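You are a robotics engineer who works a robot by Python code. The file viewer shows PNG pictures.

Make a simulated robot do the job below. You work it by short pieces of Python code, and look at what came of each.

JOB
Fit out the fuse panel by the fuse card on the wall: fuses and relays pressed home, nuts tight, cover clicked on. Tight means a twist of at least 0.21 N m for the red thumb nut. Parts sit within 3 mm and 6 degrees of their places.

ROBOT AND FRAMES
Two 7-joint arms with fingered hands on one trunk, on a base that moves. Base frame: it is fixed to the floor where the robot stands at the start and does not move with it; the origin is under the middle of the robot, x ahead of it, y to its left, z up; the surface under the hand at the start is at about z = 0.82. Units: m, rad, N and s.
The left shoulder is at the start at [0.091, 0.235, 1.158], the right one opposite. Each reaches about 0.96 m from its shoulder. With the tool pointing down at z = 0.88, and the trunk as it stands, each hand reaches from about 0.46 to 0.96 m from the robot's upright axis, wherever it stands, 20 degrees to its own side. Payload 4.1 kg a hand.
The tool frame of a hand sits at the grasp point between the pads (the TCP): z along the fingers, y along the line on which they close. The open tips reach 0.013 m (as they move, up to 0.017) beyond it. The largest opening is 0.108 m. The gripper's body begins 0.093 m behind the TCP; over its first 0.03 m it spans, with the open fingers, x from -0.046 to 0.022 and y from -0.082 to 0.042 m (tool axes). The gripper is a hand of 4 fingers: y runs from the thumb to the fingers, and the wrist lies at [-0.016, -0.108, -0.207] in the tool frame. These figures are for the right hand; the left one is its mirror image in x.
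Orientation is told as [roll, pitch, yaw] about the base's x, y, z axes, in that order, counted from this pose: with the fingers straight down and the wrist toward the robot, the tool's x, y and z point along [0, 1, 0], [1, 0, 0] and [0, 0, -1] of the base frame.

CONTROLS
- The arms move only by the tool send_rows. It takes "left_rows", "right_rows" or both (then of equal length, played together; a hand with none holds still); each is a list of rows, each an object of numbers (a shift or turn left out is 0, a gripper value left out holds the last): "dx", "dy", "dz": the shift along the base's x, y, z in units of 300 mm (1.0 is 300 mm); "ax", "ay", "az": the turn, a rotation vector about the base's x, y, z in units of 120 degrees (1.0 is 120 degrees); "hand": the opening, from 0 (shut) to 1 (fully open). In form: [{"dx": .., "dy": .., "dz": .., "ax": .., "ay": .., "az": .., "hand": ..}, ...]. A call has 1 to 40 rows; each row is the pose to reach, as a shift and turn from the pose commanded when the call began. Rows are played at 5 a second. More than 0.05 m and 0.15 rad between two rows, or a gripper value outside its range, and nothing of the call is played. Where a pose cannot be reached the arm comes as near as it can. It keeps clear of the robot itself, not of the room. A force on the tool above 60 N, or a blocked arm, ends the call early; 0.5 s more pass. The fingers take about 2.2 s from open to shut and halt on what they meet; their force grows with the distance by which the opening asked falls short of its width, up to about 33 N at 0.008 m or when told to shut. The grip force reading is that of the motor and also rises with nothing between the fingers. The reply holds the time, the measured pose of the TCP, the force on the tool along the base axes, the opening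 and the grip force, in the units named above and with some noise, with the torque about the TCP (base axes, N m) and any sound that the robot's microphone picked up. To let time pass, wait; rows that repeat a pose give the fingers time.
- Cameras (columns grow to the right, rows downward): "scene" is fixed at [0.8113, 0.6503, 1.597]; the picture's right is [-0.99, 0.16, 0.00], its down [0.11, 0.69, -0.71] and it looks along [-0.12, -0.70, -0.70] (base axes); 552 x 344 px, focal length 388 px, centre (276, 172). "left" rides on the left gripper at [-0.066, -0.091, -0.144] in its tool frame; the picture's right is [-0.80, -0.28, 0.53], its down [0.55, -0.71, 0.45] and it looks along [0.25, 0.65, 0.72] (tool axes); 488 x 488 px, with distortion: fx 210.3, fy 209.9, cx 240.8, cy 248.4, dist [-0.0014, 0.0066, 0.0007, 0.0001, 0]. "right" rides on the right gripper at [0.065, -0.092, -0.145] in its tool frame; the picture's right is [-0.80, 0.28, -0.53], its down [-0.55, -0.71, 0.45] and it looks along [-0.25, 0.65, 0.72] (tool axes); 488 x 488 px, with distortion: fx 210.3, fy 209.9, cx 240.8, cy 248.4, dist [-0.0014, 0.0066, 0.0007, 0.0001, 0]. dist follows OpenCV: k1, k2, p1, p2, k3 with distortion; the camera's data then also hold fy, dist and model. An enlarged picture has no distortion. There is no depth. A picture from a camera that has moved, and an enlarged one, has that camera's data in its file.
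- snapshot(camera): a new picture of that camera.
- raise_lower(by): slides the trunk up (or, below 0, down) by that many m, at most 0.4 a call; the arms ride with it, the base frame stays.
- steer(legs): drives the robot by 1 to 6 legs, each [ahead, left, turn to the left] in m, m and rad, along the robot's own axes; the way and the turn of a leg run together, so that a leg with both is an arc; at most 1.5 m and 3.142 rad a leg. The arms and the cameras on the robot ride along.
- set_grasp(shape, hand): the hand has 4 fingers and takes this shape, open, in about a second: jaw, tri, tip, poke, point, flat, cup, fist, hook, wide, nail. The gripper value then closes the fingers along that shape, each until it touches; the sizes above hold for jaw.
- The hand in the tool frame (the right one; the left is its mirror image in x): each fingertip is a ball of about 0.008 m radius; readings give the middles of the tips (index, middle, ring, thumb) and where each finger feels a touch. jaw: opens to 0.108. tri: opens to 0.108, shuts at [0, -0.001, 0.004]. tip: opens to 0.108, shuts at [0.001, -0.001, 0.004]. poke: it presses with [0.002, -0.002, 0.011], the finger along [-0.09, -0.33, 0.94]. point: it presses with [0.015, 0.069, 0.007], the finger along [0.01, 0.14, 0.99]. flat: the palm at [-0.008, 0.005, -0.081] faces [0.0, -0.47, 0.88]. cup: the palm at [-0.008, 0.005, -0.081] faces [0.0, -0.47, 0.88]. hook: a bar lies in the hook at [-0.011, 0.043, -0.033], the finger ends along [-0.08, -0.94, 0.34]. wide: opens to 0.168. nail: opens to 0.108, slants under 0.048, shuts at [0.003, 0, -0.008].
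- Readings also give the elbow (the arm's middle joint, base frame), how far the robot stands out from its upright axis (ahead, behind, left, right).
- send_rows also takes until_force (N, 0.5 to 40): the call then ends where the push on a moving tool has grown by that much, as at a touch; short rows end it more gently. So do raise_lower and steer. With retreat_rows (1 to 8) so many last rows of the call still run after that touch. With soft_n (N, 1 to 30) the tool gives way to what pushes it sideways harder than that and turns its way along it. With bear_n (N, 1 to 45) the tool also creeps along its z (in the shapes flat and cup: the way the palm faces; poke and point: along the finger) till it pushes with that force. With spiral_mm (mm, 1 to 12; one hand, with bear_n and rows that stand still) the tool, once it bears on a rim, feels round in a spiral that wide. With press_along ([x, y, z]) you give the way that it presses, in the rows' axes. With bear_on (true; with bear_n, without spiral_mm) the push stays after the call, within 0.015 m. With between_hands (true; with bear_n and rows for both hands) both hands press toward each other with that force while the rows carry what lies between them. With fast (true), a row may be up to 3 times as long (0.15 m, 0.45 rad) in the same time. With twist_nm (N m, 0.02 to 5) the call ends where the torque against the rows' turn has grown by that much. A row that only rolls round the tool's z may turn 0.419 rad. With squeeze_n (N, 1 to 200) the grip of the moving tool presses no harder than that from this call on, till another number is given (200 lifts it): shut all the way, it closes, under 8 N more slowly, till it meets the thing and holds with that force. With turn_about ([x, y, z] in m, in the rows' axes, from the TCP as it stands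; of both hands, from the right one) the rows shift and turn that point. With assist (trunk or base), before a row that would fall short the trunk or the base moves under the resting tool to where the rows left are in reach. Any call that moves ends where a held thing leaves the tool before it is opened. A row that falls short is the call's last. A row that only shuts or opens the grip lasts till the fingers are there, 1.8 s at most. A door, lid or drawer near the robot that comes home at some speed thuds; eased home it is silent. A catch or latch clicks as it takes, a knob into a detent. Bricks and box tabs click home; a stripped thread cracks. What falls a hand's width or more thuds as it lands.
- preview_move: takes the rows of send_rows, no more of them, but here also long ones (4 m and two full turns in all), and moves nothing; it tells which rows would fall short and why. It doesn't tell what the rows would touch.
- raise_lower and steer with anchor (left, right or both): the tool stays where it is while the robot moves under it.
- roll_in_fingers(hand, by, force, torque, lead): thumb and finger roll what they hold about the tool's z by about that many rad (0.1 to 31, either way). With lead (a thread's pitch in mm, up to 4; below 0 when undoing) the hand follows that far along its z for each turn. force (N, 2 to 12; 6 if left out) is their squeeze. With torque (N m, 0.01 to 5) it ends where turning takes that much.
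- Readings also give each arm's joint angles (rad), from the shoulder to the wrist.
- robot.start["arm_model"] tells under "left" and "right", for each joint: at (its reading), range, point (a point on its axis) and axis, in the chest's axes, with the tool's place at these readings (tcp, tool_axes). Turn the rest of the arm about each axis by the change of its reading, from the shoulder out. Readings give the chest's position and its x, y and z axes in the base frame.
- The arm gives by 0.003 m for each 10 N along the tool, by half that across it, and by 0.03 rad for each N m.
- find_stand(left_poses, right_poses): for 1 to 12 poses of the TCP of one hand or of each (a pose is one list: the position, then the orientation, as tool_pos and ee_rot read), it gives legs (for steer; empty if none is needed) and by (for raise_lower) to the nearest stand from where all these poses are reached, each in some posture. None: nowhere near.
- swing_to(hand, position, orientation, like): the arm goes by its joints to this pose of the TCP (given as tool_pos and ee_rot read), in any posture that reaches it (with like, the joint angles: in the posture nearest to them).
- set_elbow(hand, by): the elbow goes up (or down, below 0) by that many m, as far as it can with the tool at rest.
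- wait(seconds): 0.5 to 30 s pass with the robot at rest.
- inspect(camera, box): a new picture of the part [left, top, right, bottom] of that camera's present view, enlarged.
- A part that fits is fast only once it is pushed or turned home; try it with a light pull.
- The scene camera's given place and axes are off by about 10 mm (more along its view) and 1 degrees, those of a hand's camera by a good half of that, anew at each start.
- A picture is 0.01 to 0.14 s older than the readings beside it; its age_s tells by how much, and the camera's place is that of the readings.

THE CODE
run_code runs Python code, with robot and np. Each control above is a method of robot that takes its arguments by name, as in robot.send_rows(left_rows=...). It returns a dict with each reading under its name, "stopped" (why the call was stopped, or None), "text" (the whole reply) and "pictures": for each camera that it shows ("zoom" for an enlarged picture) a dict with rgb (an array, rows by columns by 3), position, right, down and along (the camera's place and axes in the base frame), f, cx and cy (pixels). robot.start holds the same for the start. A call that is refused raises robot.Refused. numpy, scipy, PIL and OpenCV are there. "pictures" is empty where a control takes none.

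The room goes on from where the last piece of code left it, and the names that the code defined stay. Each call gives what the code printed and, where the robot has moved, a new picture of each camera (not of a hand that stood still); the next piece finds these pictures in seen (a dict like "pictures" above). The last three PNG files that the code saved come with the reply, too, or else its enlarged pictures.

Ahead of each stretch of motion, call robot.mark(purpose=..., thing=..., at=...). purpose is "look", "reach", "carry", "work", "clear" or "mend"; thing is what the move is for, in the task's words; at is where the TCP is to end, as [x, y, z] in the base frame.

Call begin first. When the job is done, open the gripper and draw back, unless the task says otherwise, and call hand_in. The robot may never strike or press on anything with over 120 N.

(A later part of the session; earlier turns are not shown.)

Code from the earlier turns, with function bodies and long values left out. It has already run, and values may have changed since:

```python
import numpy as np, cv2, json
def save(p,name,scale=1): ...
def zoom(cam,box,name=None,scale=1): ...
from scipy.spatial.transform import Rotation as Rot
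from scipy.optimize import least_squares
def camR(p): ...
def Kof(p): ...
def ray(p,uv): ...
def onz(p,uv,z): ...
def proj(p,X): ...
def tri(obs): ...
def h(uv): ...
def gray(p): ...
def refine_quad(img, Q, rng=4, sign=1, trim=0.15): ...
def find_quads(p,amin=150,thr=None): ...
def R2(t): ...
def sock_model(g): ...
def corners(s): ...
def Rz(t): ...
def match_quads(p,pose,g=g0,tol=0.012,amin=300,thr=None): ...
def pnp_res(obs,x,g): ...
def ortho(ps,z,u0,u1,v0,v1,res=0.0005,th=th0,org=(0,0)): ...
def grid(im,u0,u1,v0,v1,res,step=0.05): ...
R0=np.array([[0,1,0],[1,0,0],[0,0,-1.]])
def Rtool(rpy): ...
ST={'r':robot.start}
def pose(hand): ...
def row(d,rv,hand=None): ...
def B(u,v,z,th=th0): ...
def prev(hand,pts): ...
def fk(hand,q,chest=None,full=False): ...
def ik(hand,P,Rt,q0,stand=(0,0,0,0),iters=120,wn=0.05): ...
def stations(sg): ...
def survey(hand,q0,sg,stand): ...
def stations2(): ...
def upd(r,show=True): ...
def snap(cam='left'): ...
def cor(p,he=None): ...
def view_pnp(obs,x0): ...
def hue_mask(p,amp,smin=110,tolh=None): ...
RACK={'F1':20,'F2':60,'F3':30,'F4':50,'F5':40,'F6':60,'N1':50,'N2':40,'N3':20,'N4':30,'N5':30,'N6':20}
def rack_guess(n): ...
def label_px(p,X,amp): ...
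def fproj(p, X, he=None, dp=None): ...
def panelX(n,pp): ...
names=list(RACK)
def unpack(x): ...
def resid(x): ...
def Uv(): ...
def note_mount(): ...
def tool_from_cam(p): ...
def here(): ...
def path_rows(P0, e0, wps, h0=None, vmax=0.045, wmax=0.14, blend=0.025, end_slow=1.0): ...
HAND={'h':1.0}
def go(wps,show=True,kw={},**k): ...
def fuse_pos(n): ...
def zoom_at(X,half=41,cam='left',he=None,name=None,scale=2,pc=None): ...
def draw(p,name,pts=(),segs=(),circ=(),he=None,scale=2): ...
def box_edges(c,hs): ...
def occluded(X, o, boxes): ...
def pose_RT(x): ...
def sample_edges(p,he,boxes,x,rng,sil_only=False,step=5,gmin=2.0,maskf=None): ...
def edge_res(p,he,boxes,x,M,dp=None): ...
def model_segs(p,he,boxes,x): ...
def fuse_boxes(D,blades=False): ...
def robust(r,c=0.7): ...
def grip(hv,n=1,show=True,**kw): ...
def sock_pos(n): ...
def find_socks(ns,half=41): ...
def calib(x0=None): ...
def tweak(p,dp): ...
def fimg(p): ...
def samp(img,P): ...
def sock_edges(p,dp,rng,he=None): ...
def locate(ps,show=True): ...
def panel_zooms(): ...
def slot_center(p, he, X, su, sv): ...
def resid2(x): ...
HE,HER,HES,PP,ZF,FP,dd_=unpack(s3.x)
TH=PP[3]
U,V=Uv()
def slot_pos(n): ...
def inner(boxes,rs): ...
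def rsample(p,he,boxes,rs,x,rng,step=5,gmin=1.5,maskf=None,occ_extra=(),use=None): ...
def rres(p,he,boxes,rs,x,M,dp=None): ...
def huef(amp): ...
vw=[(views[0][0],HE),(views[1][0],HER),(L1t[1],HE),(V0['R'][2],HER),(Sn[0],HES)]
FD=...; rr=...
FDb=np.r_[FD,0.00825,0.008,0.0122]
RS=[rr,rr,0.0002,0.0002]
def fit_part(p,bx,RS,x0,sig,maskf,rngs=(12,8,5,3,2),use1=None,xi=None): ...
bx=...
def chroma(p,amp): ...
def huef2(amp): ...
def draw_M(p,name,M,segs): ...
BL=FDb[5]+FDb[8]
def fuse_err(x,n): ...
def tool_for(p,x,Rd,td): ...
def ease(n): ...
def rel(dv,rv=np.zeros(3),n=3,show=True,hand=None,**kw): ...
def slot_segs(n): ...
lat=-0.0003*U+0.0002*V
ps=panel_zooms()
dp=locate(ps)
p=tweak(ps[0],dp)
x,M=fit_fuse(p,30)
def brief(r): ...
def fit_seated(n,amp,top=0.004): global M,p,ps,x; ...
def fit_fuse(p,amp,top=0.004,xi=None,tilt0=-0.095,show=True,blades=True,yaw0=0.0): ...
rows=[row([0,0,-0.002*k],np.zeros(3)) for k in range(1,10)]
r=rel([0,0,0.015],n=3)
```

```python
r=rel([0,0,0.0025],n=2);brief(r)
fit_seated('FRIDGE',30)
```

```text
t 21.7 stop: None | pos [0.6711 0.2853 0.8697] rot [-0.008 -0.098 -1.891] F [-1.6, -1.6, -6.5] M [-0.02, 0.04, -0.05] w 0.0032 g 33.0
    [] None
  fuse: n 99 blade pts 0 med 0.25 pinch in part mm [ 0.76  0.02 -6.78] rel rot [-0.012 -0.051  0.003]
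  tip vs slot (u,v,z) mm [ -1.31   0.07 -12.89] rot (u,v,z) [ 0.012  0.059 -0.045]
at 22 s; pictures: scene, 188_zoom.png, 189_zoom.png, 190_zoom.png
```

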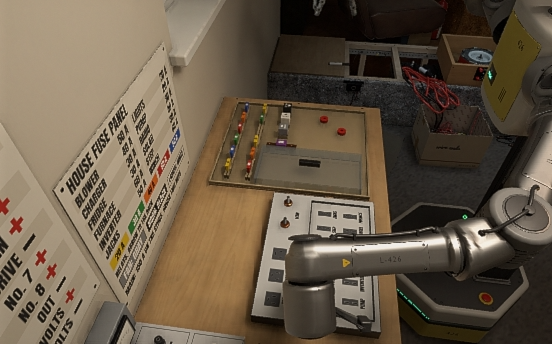

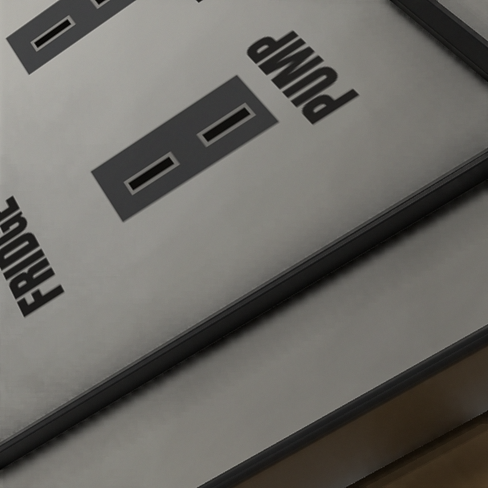

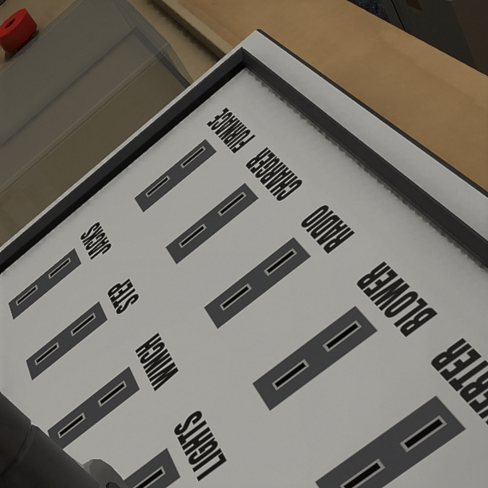

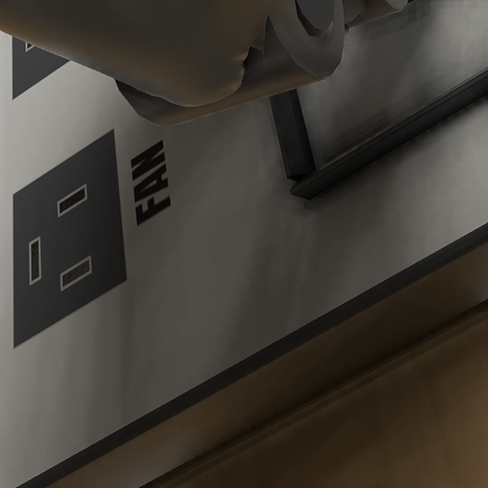

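```python
def path_rows(P0,e0,wps,h0=None,vmax=0.047,wmax=0.14,blend=0.025,end_slow=1.0):
    # wps: (pos,[roll,pitch,yaw],hand)
    hs=[h0]+[w[2] for w in wps]
    for i in range(1,len(hs)):
        if hs[i] is None:hs[i]=hs[i-1]
    useh=hs[-1] is not None
    pts=[np.r_[P0,e0,hs[0] if useh else 0]]+[np.r_[w[0],w[1],hh if useh else 0] for w,hh in zip(wps,hs[1:])]
    dense=[pts[0]]
    def seg(a,b):
        for t in np.linspace(0,1,40)[1:]:dense.append(a+(b-a)*t)
    for i in range(1,len(pts)-1):
        a,b,c=pts[i-1:i+2];la=np.linalg.norm((b-a)[:3])+1e-9;lc=np.linalg.norm((c-b)[:3])+1e-9
        A=b+(a-b)*min(blend/la,0.45);C=b+(c-b)*min(blend/lc,0.45);seg(dense[-1],A)
        for t in np.linspace(0,1,30)[1:]:dense.append((1-t)**2*A+2*t*(1-t)*b+t*t*C)
    seg(dense[-1],pts[-1]);D=np.array(dense);dd=np.diff(D,axis=0)
    ds=np.maximum(np.linalg.norm(dd[:,:3],axis=1)/vmax,np.linalg.norm(dd[:,3:6],axis=1)/wmax)+1e-9;S=np.r_[0,np.cumsum(ds)]
    sm=(S[1:]+S[:-1])/2;v=np.minimum(1,np.minimum(np.sqrt(2*0.25*sm),np.sqrt(2*0.2*end_slow*(S[-1]-sm))))
    T=np.r_[0,np.cumsum(ds/np.maximum(v,0.03))];n=max(2,int(np.ceil(T[-1])));rows=[];Ra=Rtool(e0);last=np.zeros(3)
    for k in range(1,n+1):
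        t=T[-1]*k/n;x=np.array([np.interp(t,T,D[:,j]) for j in range(7)])
        rv=Rot.from_matrix(Rtool(x[3:6])@Ra.T).as_rotvec();a=np.linalg.norm(rv)
        if a>2 and rv@last<0:rv=rv*(a-2*np.pi)/a
        last=rv;rows.append(row(x[:3]-P0,rv,x[6] if useh else None))
    return rows
def go(wps,show=True,kw={},**k):
    P,e=here();anyh=any(w[2] is not None for w in wps)
    rows=path_rows(P,e,wps,HAND['h'] if anyh else None,**k)
    t=robot.preview_move(left_rows=rows)['text']
    if not t.startswith('every row'):raise RuntimeError(t)
    if anyh:HAND['h']=rows[-1]['hand']
    r=upd(robot.send_rows(left_rows=rows,**kw),show);note_mount()
    P2,e2=here()
    if show:print('  rows',len(rows),'err mm',np.round((P2-wps[-1][0])@Rz(TH)*1000,2),'rot',np.round(e2-wps[-1][1],4))
    if r['stopped'] and not kw:raise RuntimeError(r['stopped'])
    return r
def mark(pu,th,at): robot.mark(purpose=pu,thing=th,at=[round(float(a),4) for a in at])
PIN=np.array([0.0003,-0.0001,0.0028]);TILT=-0.095;YOFF=-0.04
def rack_pos(n):
    i=int(n[1])-1;m=FP.mean(0);return np.array([*m,ZF])+(0.03 if n[0]=='F' else -0.03)*U-(i-2.5)*0.056*V
def release(thing,hv=0.2):
    P,e=here();mark('clear',thing,P+[0,0,0.03]);return grip(hv,show=False)
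def fetch_fuse(n):
    e1=np.array([0,TILT,TH+YOFF]);g=rack_pos(n)+[0,0,-0.007]-Rtool(e1)@PIN
    P,e=here();mark('reach','%d A fuse'%RACK[n],g)
    top=np.array([P[0],P[1],0.915]);dirn=(g-P)*[1,1,0];dirn/=np.linalg.norm(dirn)
    go([(top,e,0.22),(top+0.05*dirn+[0,0,0.008],e+(e1-e)*0.12,0.22),(np.array([g[0],g[1],0.912]),e1,0.22),(g,e1,0.2)],blend=0.022)
    r=grip(0.0);print('  ',r['left_fingertips'],r.get('left_touch'));return r
def carry_fuse(n,amp,gap=0.005):
    global ps,p,x,M
    P,e=here();e1=np.array([0,TILT,TH-np.pi/2+YOFF]);g=slot_pos(n)+[0,0,BL+gap-0.007]-Rtool(e1)@PIN
    mark('carry','%d A fuse to %s'%(amp,n),g-[0,0,BL-FDb[5]+gap])
    dirn=(g-P)*[1,1,0];dirn/=np.linalg.norm(dirn)
    go([(P+[0,0,0.045],e,None),(np.array([P[0],P[1],0.932])+0.06*dirn,e+(e1-e)*0.15,None),(np.array([g[0],g[1],0.932]),e1,None),(g,e1,None)],blend=0.025)
    ps=panel_zooms();dp=locate(ps);p=tweak(ps[0],dp);x,M=fit_fuse(p,amp,yaw0=-YOFF);fuse_err(x,n)
    draw_M(p,'a.png',M,model_segs(p,HE,bx,x)+slot_segs(n))
print([np.round((rack_pos(n)-fuse_pos(n))@Rz(TH)*1000,1).tolist() for n in names])
release('30 A fuse in FRIDGE');fetch_fuse('F5')
Pt,Rt=tool_from_cam(snap());pz=zoom_at(Pt+[0,0,-0.01],41,name='b.png')
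```

```text
[[0.1, 0.1, 0.0], [0.4, 0.3, 0.0], [0.4, -0.2, 0.0], [0.0, 0.1, 0.0], [0.0, -0.1, 0.0], [0.1, 0.0, 0.0], [-0.1, 0.3, 0.0], [-0.1, -0.1, 0.0], [-0.2, 0.0, 0.0], [-0.2, -0.0, 0.0], [-0.2, -0.1, 0.0], [-0.1, -0.2, 0.0]]
t 29.3 stop: None | pos [ 0.7777 -0.3608  0.8593] rot [ 0.001 -0.095 -0.317] F [0.6, 0.4, -0.5] M [0.0, 0.0, -0.05] w 0.0212 g 0.0
  rows 21 err mm [-0.21  1.43  2.24] rot [ 0.0015 -0.0008 -0.0028]
t 30.8 stop: None | pos [ 0.7779 -0.3608  0.8595] rot [ 0.001 -0.095 -0.317] F [0.1, -0.3, 0.2] M [-0.02, -0.05, 0.04] w 0.0015 g 33.7
   [[-0.0089, 0.0088, 0.0038], [0.009, 0.0093, 0.0041], [0.0271, -0.008, -0.0647], [-0.001, -0.0085, 0.0026]] [[-0.011, 0.0045, 0.0029], [0.0085, 0.0051, 0.0015], None, [-0.0007, -0.0025, 0.0018]]
at 31 s; pictures: scene, left, b.png
```

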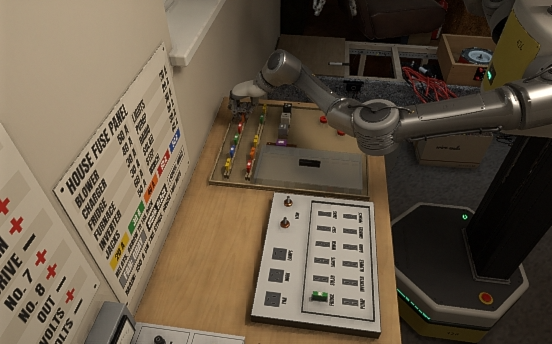

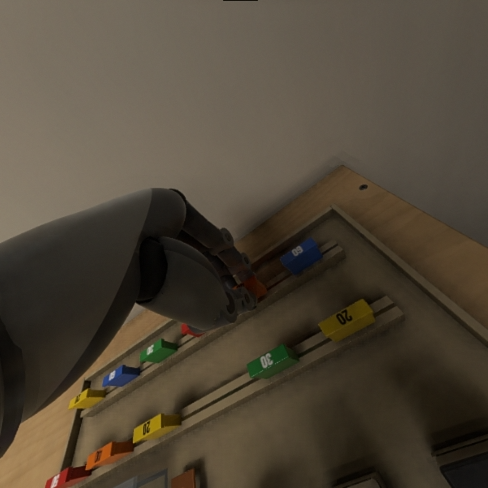

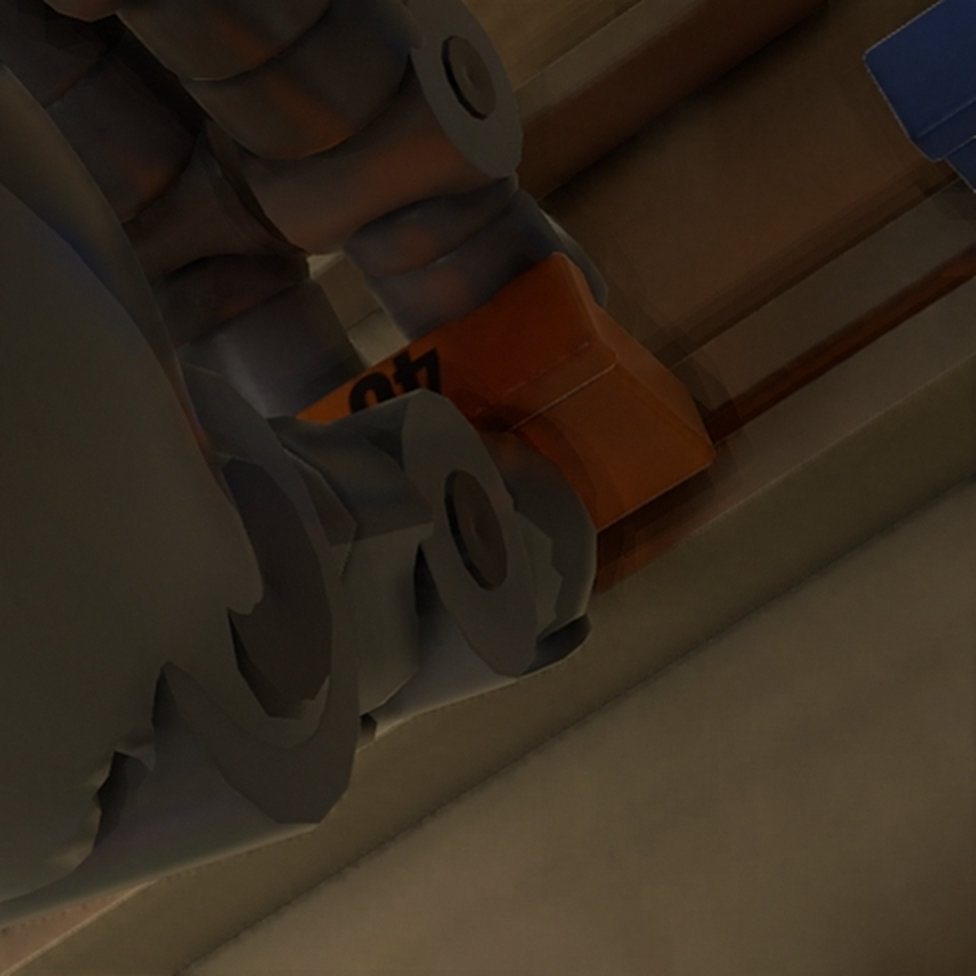

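```python
CMD={'P':None,'R':None}
def meas():
    P,Rt=tool_from_cam(snap());P2,e2=pose('left')
    return (P+P2)/2,Rot.from_matrix([Rt,Rtool(e2)]).mean().as_matrix()
def rowvec(rw): return np.array([rw.get(k,0) for k in('dx','dy','dz')])*0.3,np.array([rw.get(k,0) for k in('ax','ay','az')])*np.radians(120)
def send(rows,show=True,free=True,**kw):
    r=upd(robot.send_rows(left_rows=rows,**kw),show);note_mount();P,Rt=meas()
    if 'hand' in rows[-1]:HAND['h']=rows[-1]['hand']
    if r['stopped'] or CMD['P'] is None or 'bear_n' in kw: CMD['P'],CMD['R']=P,Rt
    else:
        dv,rv=rowvec(rows[-1]);CMD['P']=CMD['P']+dv;CMD['R']=Rot.from_rotvec(rv).as_matrix()@CMD['R']
        if free:
            CMD['P']=CMD['P']+0.35*(P-CMD['P']);CMD['R']=Rot.from_rotvec(0.35*Rot.from_matrix(Rt@CMD['R'].T).as_rotvec()).as_matrix()@CMD['R']
    return r
def cmd_pose(): return CMD['P'].copy(),Rot.from_matrix(CMD['R']@R0.T).as_euler('xyz')
CMD['P'],CMD['R']=meas()
def go(wps,show=True,kw={},**k):
    P,e=cmd_pose();anyh=any(w[2] is not None for w in wps)
    rows=path_rows(P,e,wps,HAND['h'] if anyh else None,**k)
    t=robot.preview_move(left_rows=rows)['text']
    if not t.startswith('every row'):raise RuntimeError(t)
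    r=send(rows,show,**kw);P2,Rt=meas()
    if show:print('  rows',len(rows),'err mm',np.round((P2-wps[-1][0])@Rz(TH)*1000,2),'rot',np.round(Rot.from_matrix(Rt@Rtool(wps[-1][1]).T).as_rotvec(),4))
    if r['stopped'] and not kw:raise RuntimeError(r['stopped'])
    return r
def rel(dv,rv=np.zeros(3),n=3,show=True,hand=None,free=True,**kw):
    return send([row(np.array(dv)*s,np.array(rv)*s,hand) for s in ease(n)],show,free,**kw)
def grip(hv,n=1,show=True,**kw): return send([dict(hand=hv)]*n,show,False,**kw)
GR={}
def grasp_depth():
    P,Rt=meas();GR['d']=ZF-(P+Rt@PIN)[2];print('  pinch below top mm %.1f'%(GR['d']*1000))
def carry_fuse(n,amp,gap=0.005):
    global ps,p,x,M
    P,e=cmd_pose();e1=np.array([0,TILT,TH-np.pi/2+YOFF]);g=slot_pos(n)+[0,0,BL+gap-GR['d']]-Rtool(e1)@PIN
    mark('carry','%d A fuse to %s'%(amp,n),g-[0,0,BL-FDb[5]+gap])
    dirn=(g-P)*[1,1,0];dirn/=np.linalg.norm(dirn)
    go([(P+[0,0,0.045],e,None),(np.array([P[0],P[1],0.932])+0.06*dirn,e+(e1-e)*0.15,None),(np.array([g[0],g[1],0.932]),e1,None),(g,e1,None)],blend=0.025)
    ps=panel_zooms();dp=locate(ps);p=tweak(ps[0],dp);x,M=fit_fuse(p,amp,top=GR['d']-0.0028,yaw0=-YOFF);fuse_err(x,n)
    draw_M(p,'a.png',M,model_segs(p,HE,bx,x)+slot_segs(n))
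grasp_depth();carry_fuse('SOLAR',40);print(ST['r']['left_fingertips'],ST['r']['left_touch'])
```

```text
pinch below top mm 5.4
t 36.0 stop: None | pos [0.6591 0.2426 0.8882] rot [ 0.    -0.097 -1.884] F [0.1, 0.6, -0.6] M [0.02, 0.01, -0.01] w 0.0011 g 33.2
  rows 20 err mm [ 0.03  0.96 -0.84] rot [-0.0008  0.0012 -0.0017]
  locate: n [59, 208, 147, 171, 103] med res 0.07 dp [-0.75 -0.11  0.84  0.08  1.02  1.07]
  fuse: n 142 blade pts 32 med 0.23 pinch in part mm [-1.06 -0.43 -5.97] rel rot [0.005 0.054 0.034]
  tip vs slot (u,v,z) mm [-0.1  -0.08  5.5 ] rot (u,v,z) [-0.007 -0.051 -0.008]
[[-0.0089, 0.0088, 0.0038], [0.009, 0.0093, 0.0041], [0.027, -0.0033, -0.0707], [-0.001, -0.0085, 0.0026]] [[-0.0083, 0.0049, 0.0025], [0.0087, 0.0039, 0.0021], None, [-0.001, -0.0025, 0.0021]]
at 36 s; pictures: scene, left, a.png
```

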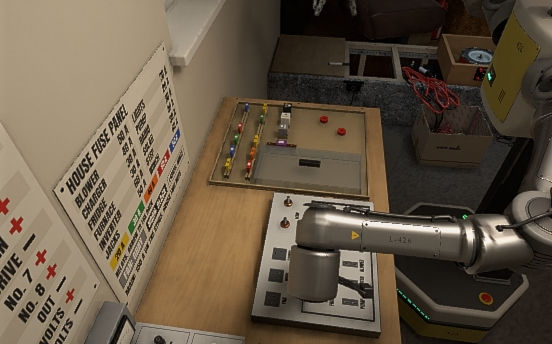

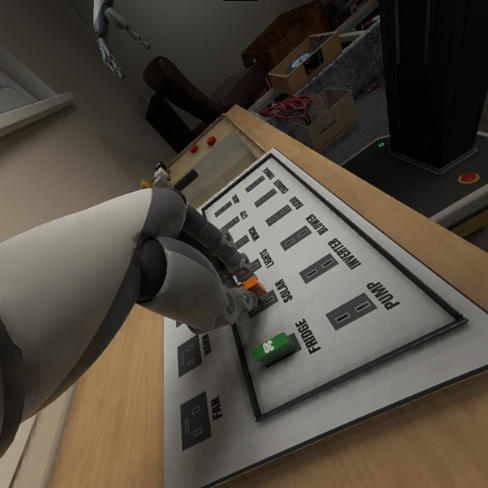

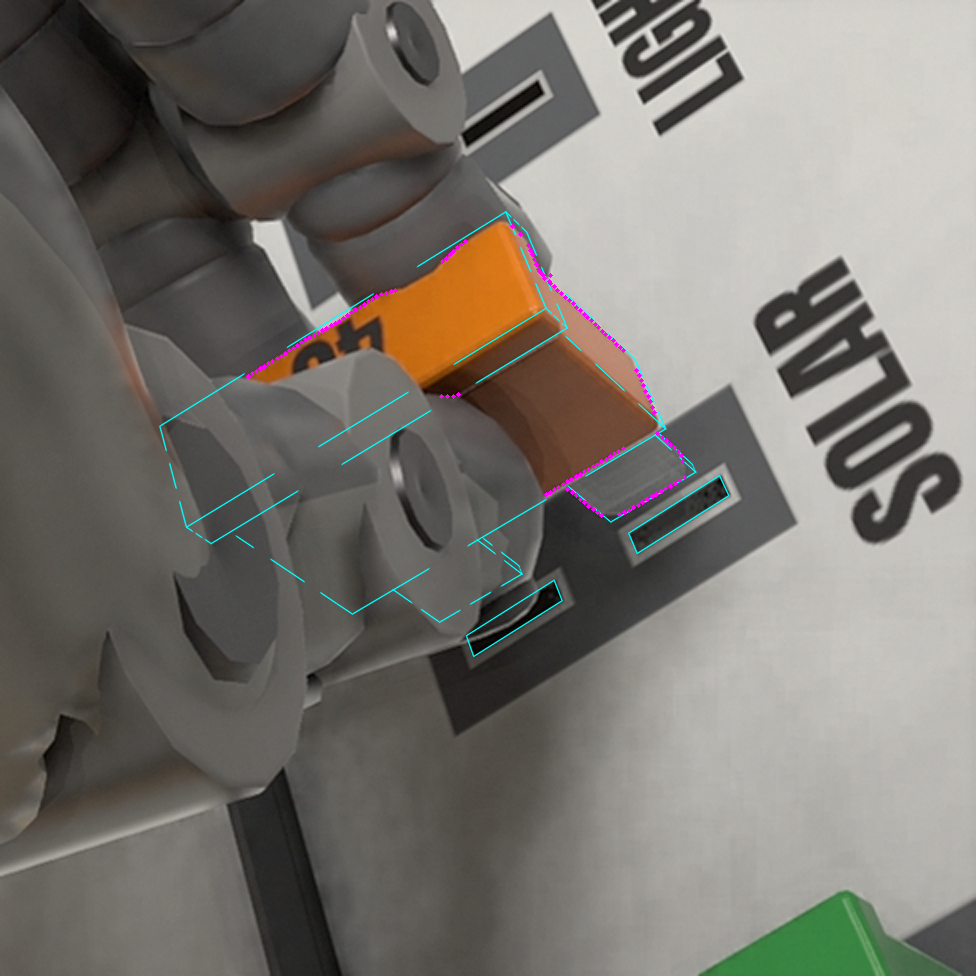

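```python
dp=locate(ps,False)
pf=tweak(zoom_at(slot_pos('FRIDGE')+[0,0,0.012],35),dp)
xs0=np.r_[slot_pos('FRIDGE')+[0,0,FDb[5]],0,0,TH+np.pi]
for sig in ([.001,.001,.001,1e-4,1e-4,1e-4],[.001,.001,.001,.05,.05,.05]):
    xf,Mf,so=fit_part(pf,bx[:2],RS[:2],xs0,np.array(sig),huef2(30),rngs=(8,5,3,2))
    print(len(Mf),(xf[:3]-xs0[:3])@Rz(TH)*1000,xf[3:]-xs0[3:],np.median(np.abs(rres(pf,HE,bx[:2],RS[:2],xf,Mf))))
# joint refit of dims with this view and the rack views
vw2=vw+[(pf,HE)];base=[np.r_[fuse_pos('N5'),0,0,TH-np.pi/2]]*len(vw)+[xs0];off=np.zeros((len(vw2),3));FD2=FD.copy();r2=rr
for rng in(5,3,2,2):
    Ms=[rsample(p_,he,fuse_boxes(FD2),[r2,r2],b_+np.r_[o_,0,0,0],rng,maskf=(huef2(30) if p_ is pf else huef(30)),step=3) for (p_,he),b_,o_ in zip(vw2,base,off)]
    def f(y):
        ox=y[7:].reshape(-1,3)
        return np.concatenate([robust(rres(p_,he,fuse_boxes(y[:6]),[y[6]]*2,b_+np.r_[o_,0,0,0],M_)) for (p_,he),M_,o_,b_ in zip(vw2,Ms,ox,base)]+[y[7:]/0.0004,[(y[2]-0.0032)/0.0002,(y[6]-0.0007)/0.0003]])
    so=least_squares(f,np.r_[FD2,r2,off.ravel()],x_scale=0.001);FD2=so.x[:6];r2=so.x[6];off=so.x[7:].reshape(-1,3)
print(FD2*1000,r2*1000,off@Rz(TH)*1000)
draw_M(pf,'b.png',Ms[-1],model_segs(pf,HE,fuse_boxes(FD2),xs0+np.r_[off[-1],0,0,0]))
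```

```text
234 [-1.0153  1.0302  1.8462] [-0. -0.  0.] 0.22569206589428073
244 [-0.1443 -0.4269  0.0647] [-0.0435  0.0026  0.0032] 0.09621318922629492
[30.5293  8.64    3.0118 28.848   7.7523 22.4604] 1.282386842435989 [[ 0.0833 -0.0481  0.3671]
 [ 0.1722 -0.4084 -0.188 ]
 [ 0.1217  0.0964 -0.0446]
 [ 0.2055 -0.1516  0.0575]
 [ 0.3915  0.1454 -0.1015]
 [-0.0295  0.0112  0.1574]]
at 36 s; pictures: b.png
```

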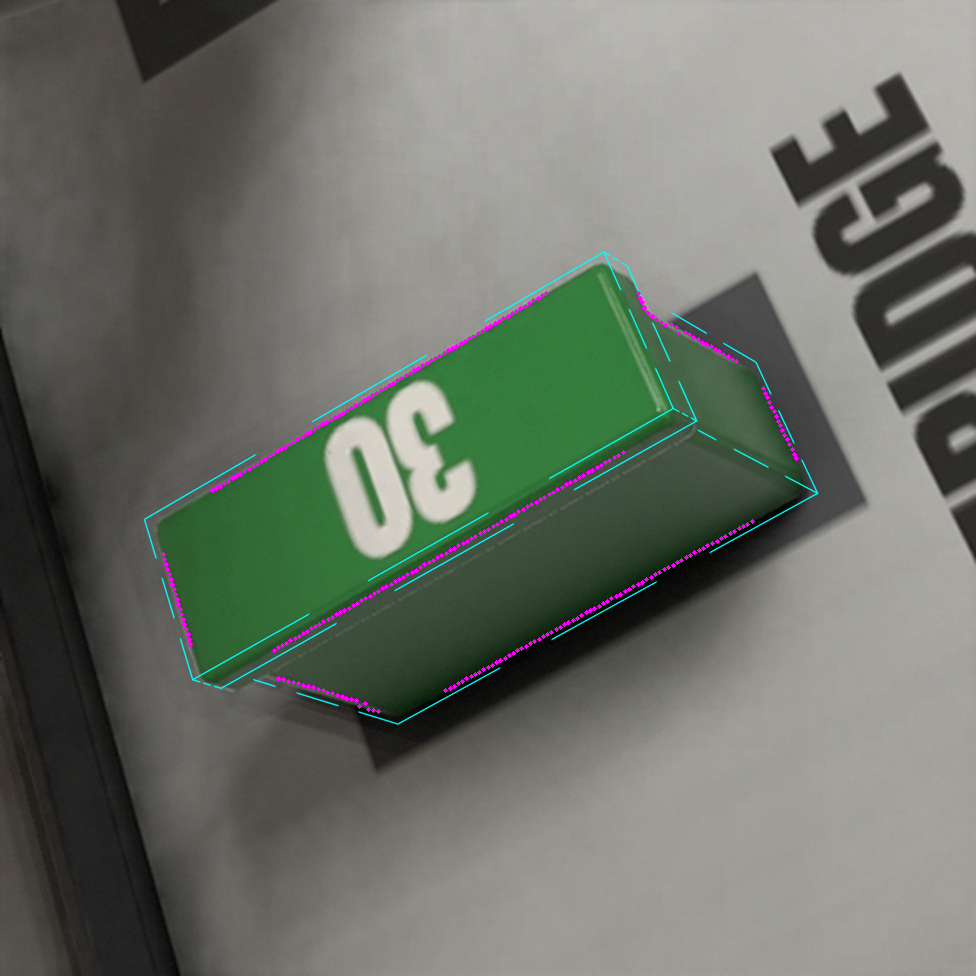

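```python
def drop_cap(M,p_,he,boxes,rs,x_):
    if len(M)==0:return M
    R,t=pose_RT(x_);o=R.T@(cor(p_,he)['position']-t);E=np.array([[(e[0],e[1]) for e in box_edges(*b)] for b in inner(boxes,rs)]);bi=M[:,0].astype(int)
    ab=E[bi,M[:,1].astype(int)];X=ab[:,0]+M[:,2:3]*(ab[:,1]-ab[:,0])+(np.array(rs)[bi][:,None]+0.0005)*M[:,8:11]
    far=X+(X-o)*0.3;return M[~((bi==0)&occluded(far,o,[boxes[1]]))]
for rng in(4,3,2,2):
    Ms=[drop_cap(rsample(p_,he,fuse_boxes(FD2),[r2,r2],b_+np.r_[o_,0,0,0],rng,maskf=(huef2(30) if p_ is pf else huef(30)),step=3),p_,he,fuse_boxes(FD2),[r2,r2],b_) for (p_,he),b_,o_ in zip(vw2,base,off)]
    so=least_squares(f,np.r_[FD2,r2,off.ravel()],x_scale=0.001);FD2=so.x[:6];r2=so.x[6];off=so.x[7:].reshape(-1,3)
print(FD2*1000,r2*1000,off@Rz(TH)*1000,np.median(np.abs(so.fun)))
FD=FD2;rr=r2;RS=[rr,rr,0.0002,0.0002];FDb=np.r_[FD,0.00825,0.008,0.0122]
def fit_fuse(p,amp,top=0.004,tilt0=-0.095,show=True,blades=True,yaw0=0.0,freeL=False):
    Pt,Rt=tool_from_cam(p);D=FDb.copy()
    Rn=Rt@np.array([[-1,0,0],[0,1,0],[0,0,-1.]]).T@Rot.from_rotvec([tilt0,0,0]).as_matrix()
    yaw=np.arctan2(Rn[1,0],Rn[0,0]);rv=Rot.from_matrix(Rz(-yaw)@Rn).as_rotvec()
    c=Pt+Rt@PIN;x0=np.r_[c+Rn@[0,0,top+0.0028],rv[:2],yaw+yaw0,D[7],D[8]];x=x0.copy()
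    def pri(y):
        R,t=pose_RT(y);l=R.T@(c-t)
        return np.r_[l[0]/0.002,l[1]/0.0004,(l[2]+top+0.0028)/(0.0005 if blades else 0.002),(y[3:6]-x0[3:6])/[0.06,0.008,0.06],(y[6:]-x0[6:])/(0.002 if freeL else 1e-5)]
    bxf=lambda y:fuse_boxes(np.r_[D[:7],y[6:]],True)
    for i,rng in enumerate((12,8,5,4,3,2)):
        M=drop_cap(rsample(p,HE,bxf(x),RS,x,rng,maskf=huef2(amp),step=3,use=(0,1,3) if (i>2 and blades) else (0,1)),p,HE,bxf(x),RS,x)
        so=least_squares(lambda y:np.r_[robust(rres(p,HE,bxf(y),RS,y,M),max(0.5,rng/4))*0.6,pri(y)],x,x_scale=0.001);x=so.x
    R,t=pose_RT(x)
    if show:print('  fuse: n',len(M),'blade pts',int((M[:,0]>1).sum()),'med %.2f'%np.median(np.abs(rres(p,HE,bxf(x),RS,x,M))),'pinch in part mm',np.round(R.T@(c-t)*1000,2),'rel rot',np.round(Rot.from_matrix(Rn.T@R).as_rotvec(),3),np.round(x[6:]*1000,2) if freeL else '')
    return x[:6],M
bx=fuse_boxes(FDb,True);BL=FDb[5]+FDb[8]
x,M=fit_fuse(p,40,top=GR['d']-0.0028,yaw0=0.04,freeL=True);fuse_err(x,'SOLAR')
x,M=fit_fuse(p,40,top=GR['d']-0.0028,yaw0=0.04);fuse_err(x,'SOLAR')
draw_M(p,'a.png',M,model_segs(p,HE,bx,x)+slot_segs('SOLAR'))
```

```text
[30.528   8.8599  3.1181 28.6644  7.4319 21.9448] 0.9642712001107927 [[ 0.857  -0.0429 -0.0659]
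 [-0.0586 -0.4939 -0.3073]
 [-0.1089  0.1839 -0.1703]
 [-0.0297 -0.147  -0.0519]
 [ 0.3551  0.266  -0.2654]
 [-0.2484  0.3049  0.3353]] 0.16713179798909442
  fuse: n 125 blade pts 27 med 0.19 pinch in part mm [-0.53 -0.55 -5.97] rel rot [ 0.006  0.007 -0.001] [ 7.18 12.72]
  tip vs slot (u,v,z) mm [-0.92 -0.18  5.85] rot (u,v,z) [-0.006 -0.005 -0.043]
  fuse: n 125 blade pts 25 med 0.50 pinch in part mm [-0.54 -0.58 -5.92] rel rot [-0.004  0.004 -0.002] 
  tip vs slot (u,v,z) mm [-1.03  0.07  5.8 ] rot (u,v,z) [ 0.004 -0.001 -0.043]
at 36 s; pictures: a.png
```

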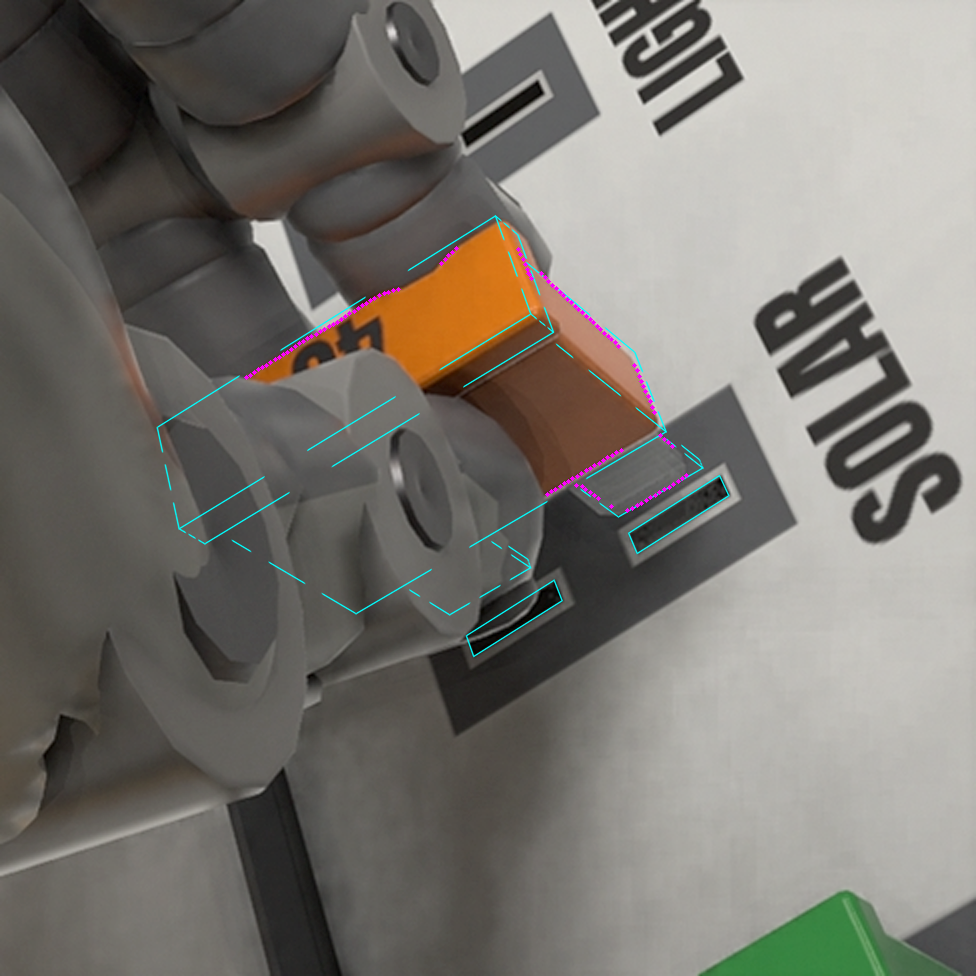

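```python
import inspect as _i
FDb[8]=0.0127;bx=fuse_boxes(FDb,True);BL=FDb[5]+FDb[8]
def fit_fuse(p,amp,top=0.004,tilt0=-0.095,show=True,blades=True,yaw0=0.0,sp=0.03,p0=0.0):
    Pt,Rt=tool_from_cam(p)
    Rn=Rt@np.array([[-1,0,0],[0,1,0],[0,0,-1.]]).T@Rot.from_rotvec([tilt0,0,0]).as_matrix()
    yaw=np.arctan2(Rn[1,0],Rn[0,0]);rv=Rot.from_matrix(Rz(-yaw)@Rn).as_rotvec()
    c=Pt+Rt@PIN;x0=np.r_[c+Rn@[0,0,top+0.0028],rv[:2],yaw+yaw0];best=None
    def pri(y):
        R,t=pose_RT(y);l=R.T@(c-t)
        return np.r_[l[0]/0.002,l[1]/0.0004,(l[2]+top+0.0028)/(0.0005 if blades else 0.002),(y[3:6]-x0[3:6])/[0.06,sp,0.06]]
    for st in(0,0.04,-0.04):
        x=x0+[0,0,0,0,st,0]
        for i,rng in enumerate((12,8,5,4,3,2)):
            M=drop_cap(rsample(p,HE,bx,RS,x,rng,maskf=huef2(amp),step=3,use=(0,1,3) if (i>1 and blades) else (0,1)),p,HE,bx,RS,x)
            so=least_squares(lambda y:np.r_[robust(rres(p,HE,bx,RS,y,M),max(0.6,rng/3))*0.6,pri(y)],x,x_scale=0.001);x=so.x
        rs_=rres(p,HE,bx,RS,x,M);sc=np.exp(-0.5*(rs_/0.6)**2).sum()-0.5*np.sum(pri(x)**2)
        if best is None or sc>best[0]:best=(sc,x,M,rs_)
    sc,x,M,rs_=best;R,t=pose_RT(x)
    if show:print('  fuse: n',len(M),'score %.0f'%sc,'blade pts',int((M[:,0]>1).sum()),'med %.2f'%np.median(np.abs(rs_)),'pinch in part mm',np.round(R.T@(c-t)*1000,2),'rel rot',np.round(Rot.from_matrix(Rn.T@R).as_rotvec(),3))
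    return x,M
for sp in(0.005,0.1,0.03):
    x,M=fit_fuse(p,40,top=GR['d']-0.0028,yaw0=0.04,sp=sp);fuse_err(x,'SOLAR')
draw_M(p,'a.png',M,model_segs(p,HE,bx,x)+slot_segs('SOLAR'))
```

```text
fuse: n 120 score 87 blade pts 22 med 0.26 pinch in part mm [-0.53 -0.58 -5.93] rel rot [ 0.007  0.002 -0.008]
  tip vs slot (u,v,z) mm [-1.09 -0.24  5.32] rot (u,v,z) [-0.007  0.001 -0.049]
  fuse: n 137 score 104 blade pts 32 med 0.28 pinch in part mm [-0.97 -0.51 -6.  ] rel rot [0.006 0.053 0.028]
  tip vs slot (u,v,z) mm [-0.04 -0.21  5.36] rot (u,v,z) [-0.008 -0.05  -0.014]
  fuse: n 137 score 103 blade pts 32 med 0.27 pinch in part mm [-0.95 -0.53 -5.98] rel rot [0.006 0.05  0.025]
  tip vs slot (u,v,z) mm [-0.1  -0.22  5.35] rot (u,v,z) [-0.008 -0.047 -0.016]
at 36 s; pictures: a.png
```

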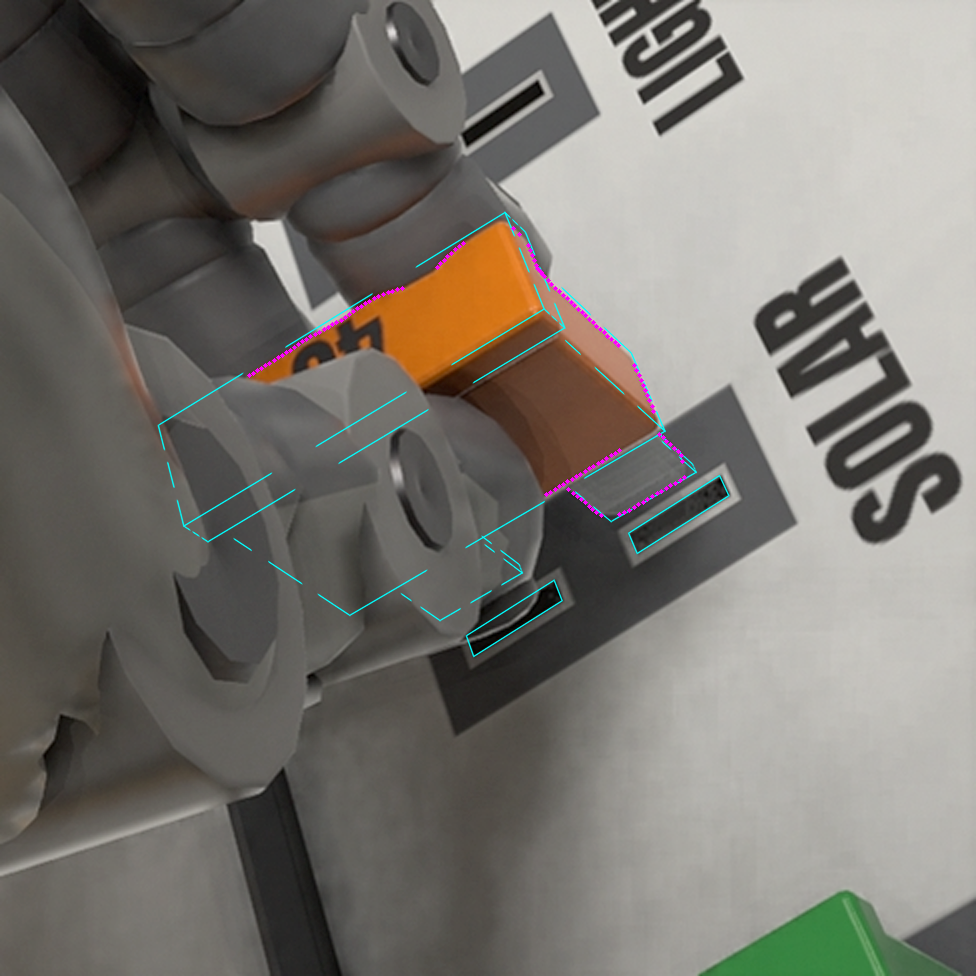

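```python
def heard(r): return [l for l in r['text'].split('\n') if l.startswith('heard')]
def Fz(r): return (r.get('left_mean force') or r['left_ft_force'])[2]
def insert(dv,rv,thing,at,depth=0.0075,gap=0.002,over=0.0185,pull=0.0022,fmax=32):
    mark('work','press '+thing+' home',at)
    n1=2 if (np.linalg.norm(rv)>0.03 or np.linalg.norm(dv[:2])>0.002) else 1
    rows=[row(dv*s,rv*s) for s in ([0.6,1.0] if n1==2 else [1.0])]+[row(dv+[0,0,-(gap+depth)*k/3],rv) for k in(1,2,3)]
    r=send(rows,free=False,until_force=7)
    if r['stopped'] or r['left_ft_force'][2]>5: print('NOT IN');return False
    r=send([row([0,0,-over*s],np.zeros(3)) for s in(0.25,0.5,0.75,1.0)],free=False,until_force=fmax);print('  ',heard(r))
    if not heard(r):print('NO SNAP');return False
    F=r['left_ft_force'][2];z0=meas()[0][2]
    r=rel([0,0,(F/1850 if not r['stopped'] else 0)+pull],n=3,free=False);print('   pull',r['left_ft_force'],'rose mm %.1f'%((meas()[0][2]-z0)*1000),heard(r))
    return True
def insert_fuse(n,amp):
    dv,rv=tool_for(p,x,Rz(TH+np.pi),slot_pos(n)+[0,0,BL+0.002])
    return insert(dv,rv,'%d A fuse in %s'%(amp,n),slot_pos(n)+[0,0,0.018])
def check_seated(n,amp,name='b.png'):
    ps=panel_zooms();dp=locate(ps,False);q=tweak(ps[0],dp)
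    x0=np.r_[slot_pos(n)+[0,0,FDb[5]+0.0003],0,0,TH+np.pi]
    xf,Mf,so=fit_part(q,bx[:2],RS[:2],x0,np.array([.0003,.0003,.003,.005,.005,.005]),huef2(amp),rngs=(10,6,3,2))
    print('  seated offset mm',np.round((xf[:3]-x0[:3])@Rz(TH)*1000,2),len(Mf));draw(q,name,segs=model_segs(q,HE,bx[:2],x0))
ok=insert_fuse('SOLAR',40);check_seated('SOLAR',40)
```

```text
t 37.5 stop: None | pos [0.6599 0.2404 0.8785] rot [-0.048 -0.089 -1.865] F [-0.3, 0.4, 3.9] M [-0.04, -0.01, -0.02] w 0.0016 g 33.2
t 38.8 stop: None | pos [0.6608 0.2411 0.8692] rot [-0.041 -0.088 -1.86 ] F [-0.3, 2.7, 24.0] M [0.08, 0.01, 0.11] w 0.0012 g 33.2
   ['heard: snap']
t 39.9 stop: None | pos [0.6603 0.2412 0.8698] rot [-0.047 -0.088 -1.861] F [0.8, 0.4, -6.1] M [-0.02, -0.04, 0.1] w 0.0014 g 33.5
   pull [0.8, 0.4, -6.1] rose mm 0.4 []
  seated offset mm [-0.15  0.09 -0.13] 105
at 40 s; pictures: scene, left, b.png
```

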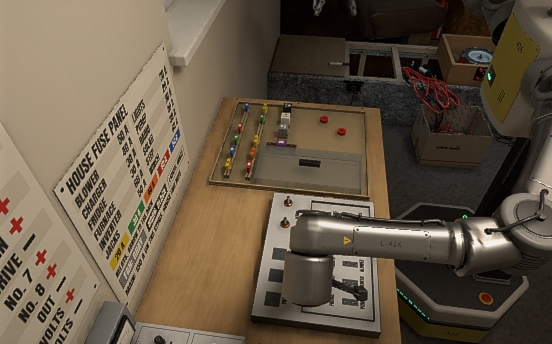

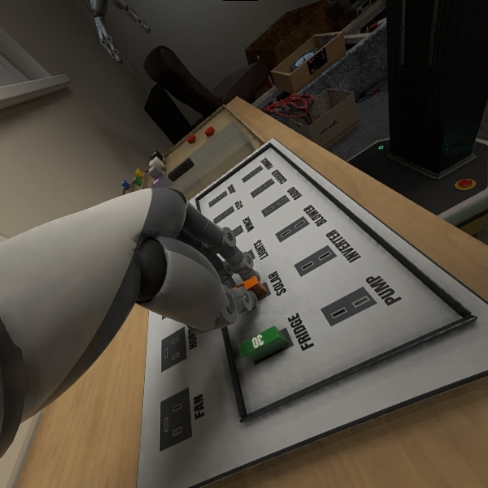

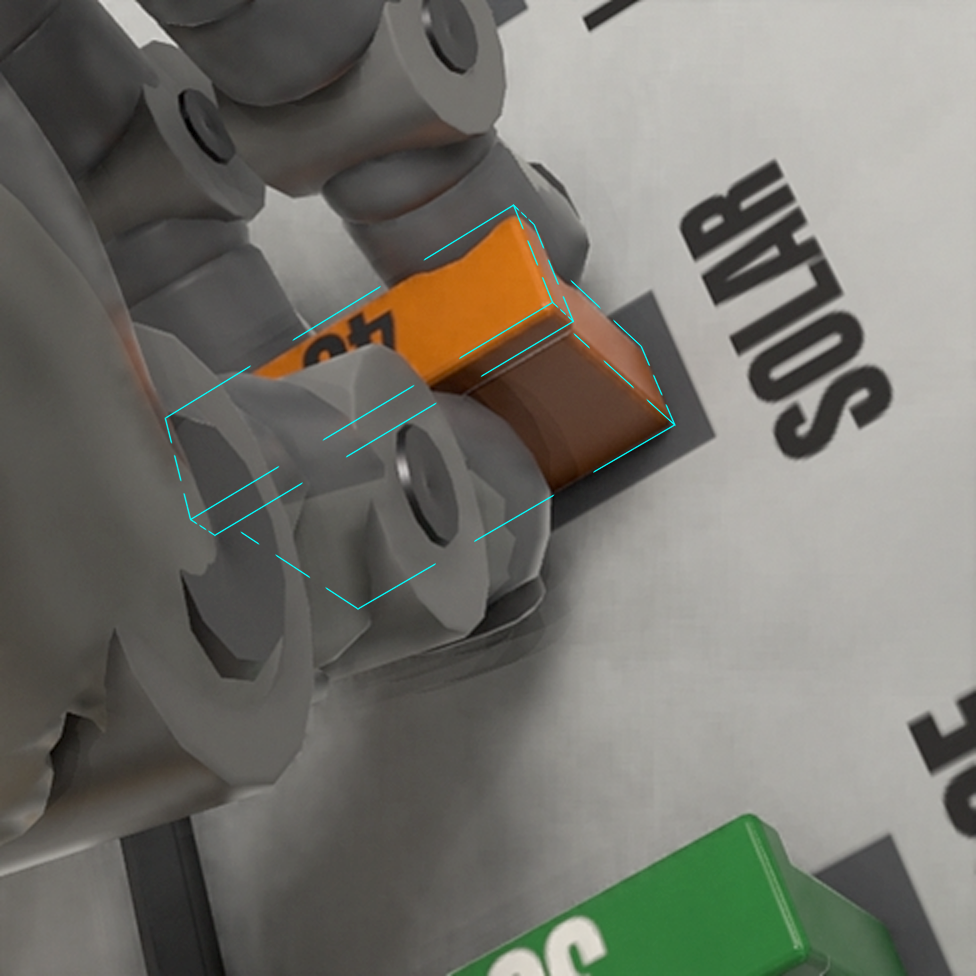

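```python
def fetch_fuse(n):
    e1=np.array([0,TILT,TH+YOFF]);g=rack_pos(n)+[0,0,-0.0075]-Rtool(e1)@PIN
    P,e=cmd_pose();mark('reach','%d A fuse'%RACK[n],g)
    top=np.array([P[0],P[1],0.915]);dirn=(g-P)*[1,1,0];dirn/=np.linalg.norm(dirn)
    go([(top,e,0.22),(top+0.05*dirn+[0,0,0.008],e+(e1-e)*0.12,0.22),(np.array([g[0],g[1],0.912]),e1,0.22),(g,e1,0.2)],blend=0.022)
    r=grip(0.0);print('  ',r.get('left_touch'));grasp_depth()
    tc=r.get('left_touch');assert tc and tc[0] and tc[1] and tc[3],'not held by three tips'
release('40 A fuse in SOLAR');fetch_fuse('N6');carry_fuse('LIGHTS',20)
```

```text
t 46.8 stop: None | pos [ 0.7053 -0.4023  0.8593] rot [ 0.    -0.096 -0.312] F [0.0, -0.2, 0.4] M [-0.03, 0.02, -0.01] w 0.023 g 0.2
  rows 20 err mm [ 0.77 -2.84  1.58] rot [ 0.0003 -0.0009 -0.0002]
t 48.1 stop: None | pos [ 0.7053 -0.4024  0.8593] rot [ 0.    -0.096 -0.312] F [0.5, 0.6, 0.2] M [-0.01, -0.02, -0.03] w 0.0053 g 32.8
   [[-0.0097, 0.0044, 0.0033], [0.0091, 0.0019, 0.0034], None, [-0.0003, -0.0047, 0.0019]]
  pinch below top mm 5.9
t 53.2 stop: None | pos [0.6473 0.1975 0.889 ] rot [ 0.002 -0.095 -1.887] F [-0.1, 0.9, 0.4] M [0.01, -0.02, 0.0] w 0.0026 g 33.3
  rows 19 err mm [0.13 0.64 0.54] rot [ 0.0001 -0.0018 -0.0022]
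  locate: n [60, 172, 147, 106, 94] med res 0.07 dp [-0.57  0.01 -0.74 -0.1   0.21  0.98]
  fuse: n 122 score 85 blade pts 35 med 0.28 pinch in part mm [ 2.48 -0.34 -6.56] rel rot [-0.017 -0.009  0.063]
  tip vs slot (u,v,z) mm [1.46 0.89 5.57] rot (u,v,z) [0.018 0.007 0.023]
at 53 s; pictures: scene, left, a.png
```

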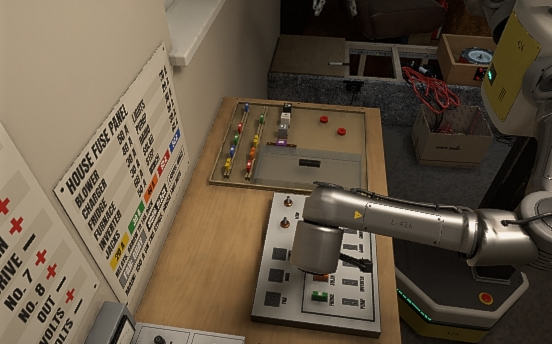

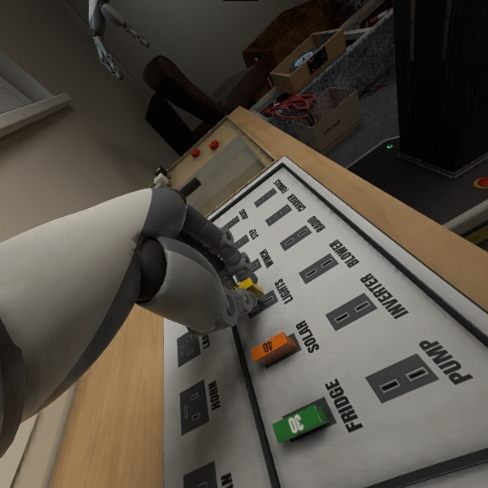

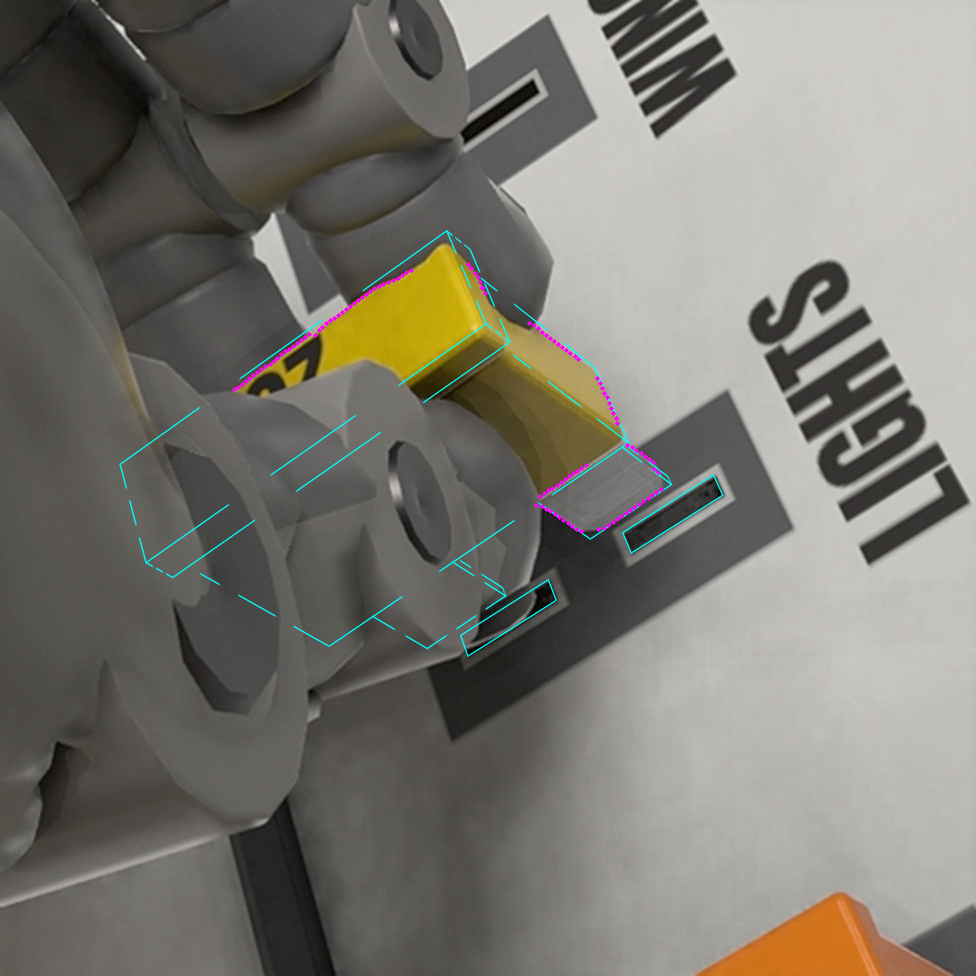

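```python
def final_down(g,e1,hand=None,n=3,show=True):
    P,Rt=meas();return rel(g-P,Rot.from_matrix(Rtool(e1)@Rt.T).as_rotvec()*0.7,n=n,hand=hand,show=show)
def fetch_fuse(n):
    e1=np.array([0,TILT,TH+YOFF]);g=rack_pos(n)+[0,0,-0.0075]-Rtool(e1)@PIN
    P,e=cmd_pose();mark('reach','%d A fuse'%RACK[n],g)
    top=np.array([P[0],P[1],0.915]);dirn=(g-P)*[1,1,0];dirn/=np.linalg.norm(dirn)
    go([(top,e,0.22),(top+0.05*dirn+[0,0,0.008],e+(e1-e)*0.12,0.22),(np.array([g[0],g[1],0.915]),e1,0.22),(g+[0,0,0.02],e1,0.22)],blend=0.022)
    final_down(g,e1,show=False);print('  at grasp err',np.round((meas()[0]-g)@Rz(TH)*1000,1))
    r=grip(0.0);print('  ',r.get('left_touch'));grasp_depth()
    tc=r.get('left_touch');assert tc and tc[0] and tc[1] and tc[3],'not held by three tips'
def cycle(n,amp,nxt=None,rk=None):
    ok=insert_fuse(n,amp);check_seated(n,amp)
    if ok and ST['r']['left_ft_force'][2]<-2 and nxt:
        release('%d A fuse in %s'%(amp,n));fetch_fuse(rk);carry_fuse(nxt,RACK[rk])
cycle('LIGHTS',20,'WINCH','F6')
```

```text
t 54.7 stop: None | pos [0.6453 0.197  0.8784] rot [ 0.002 -0.114 -1.903] F [-1.0, -0.6, 5.2] M [-0.04, -0.01, -0.02] w 0.0026 g 33.2
NOT IN
  seated offset mm [ 0.08  0.03 -0.22] 19
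at 55 s; pictures: scene, left, b.png
```

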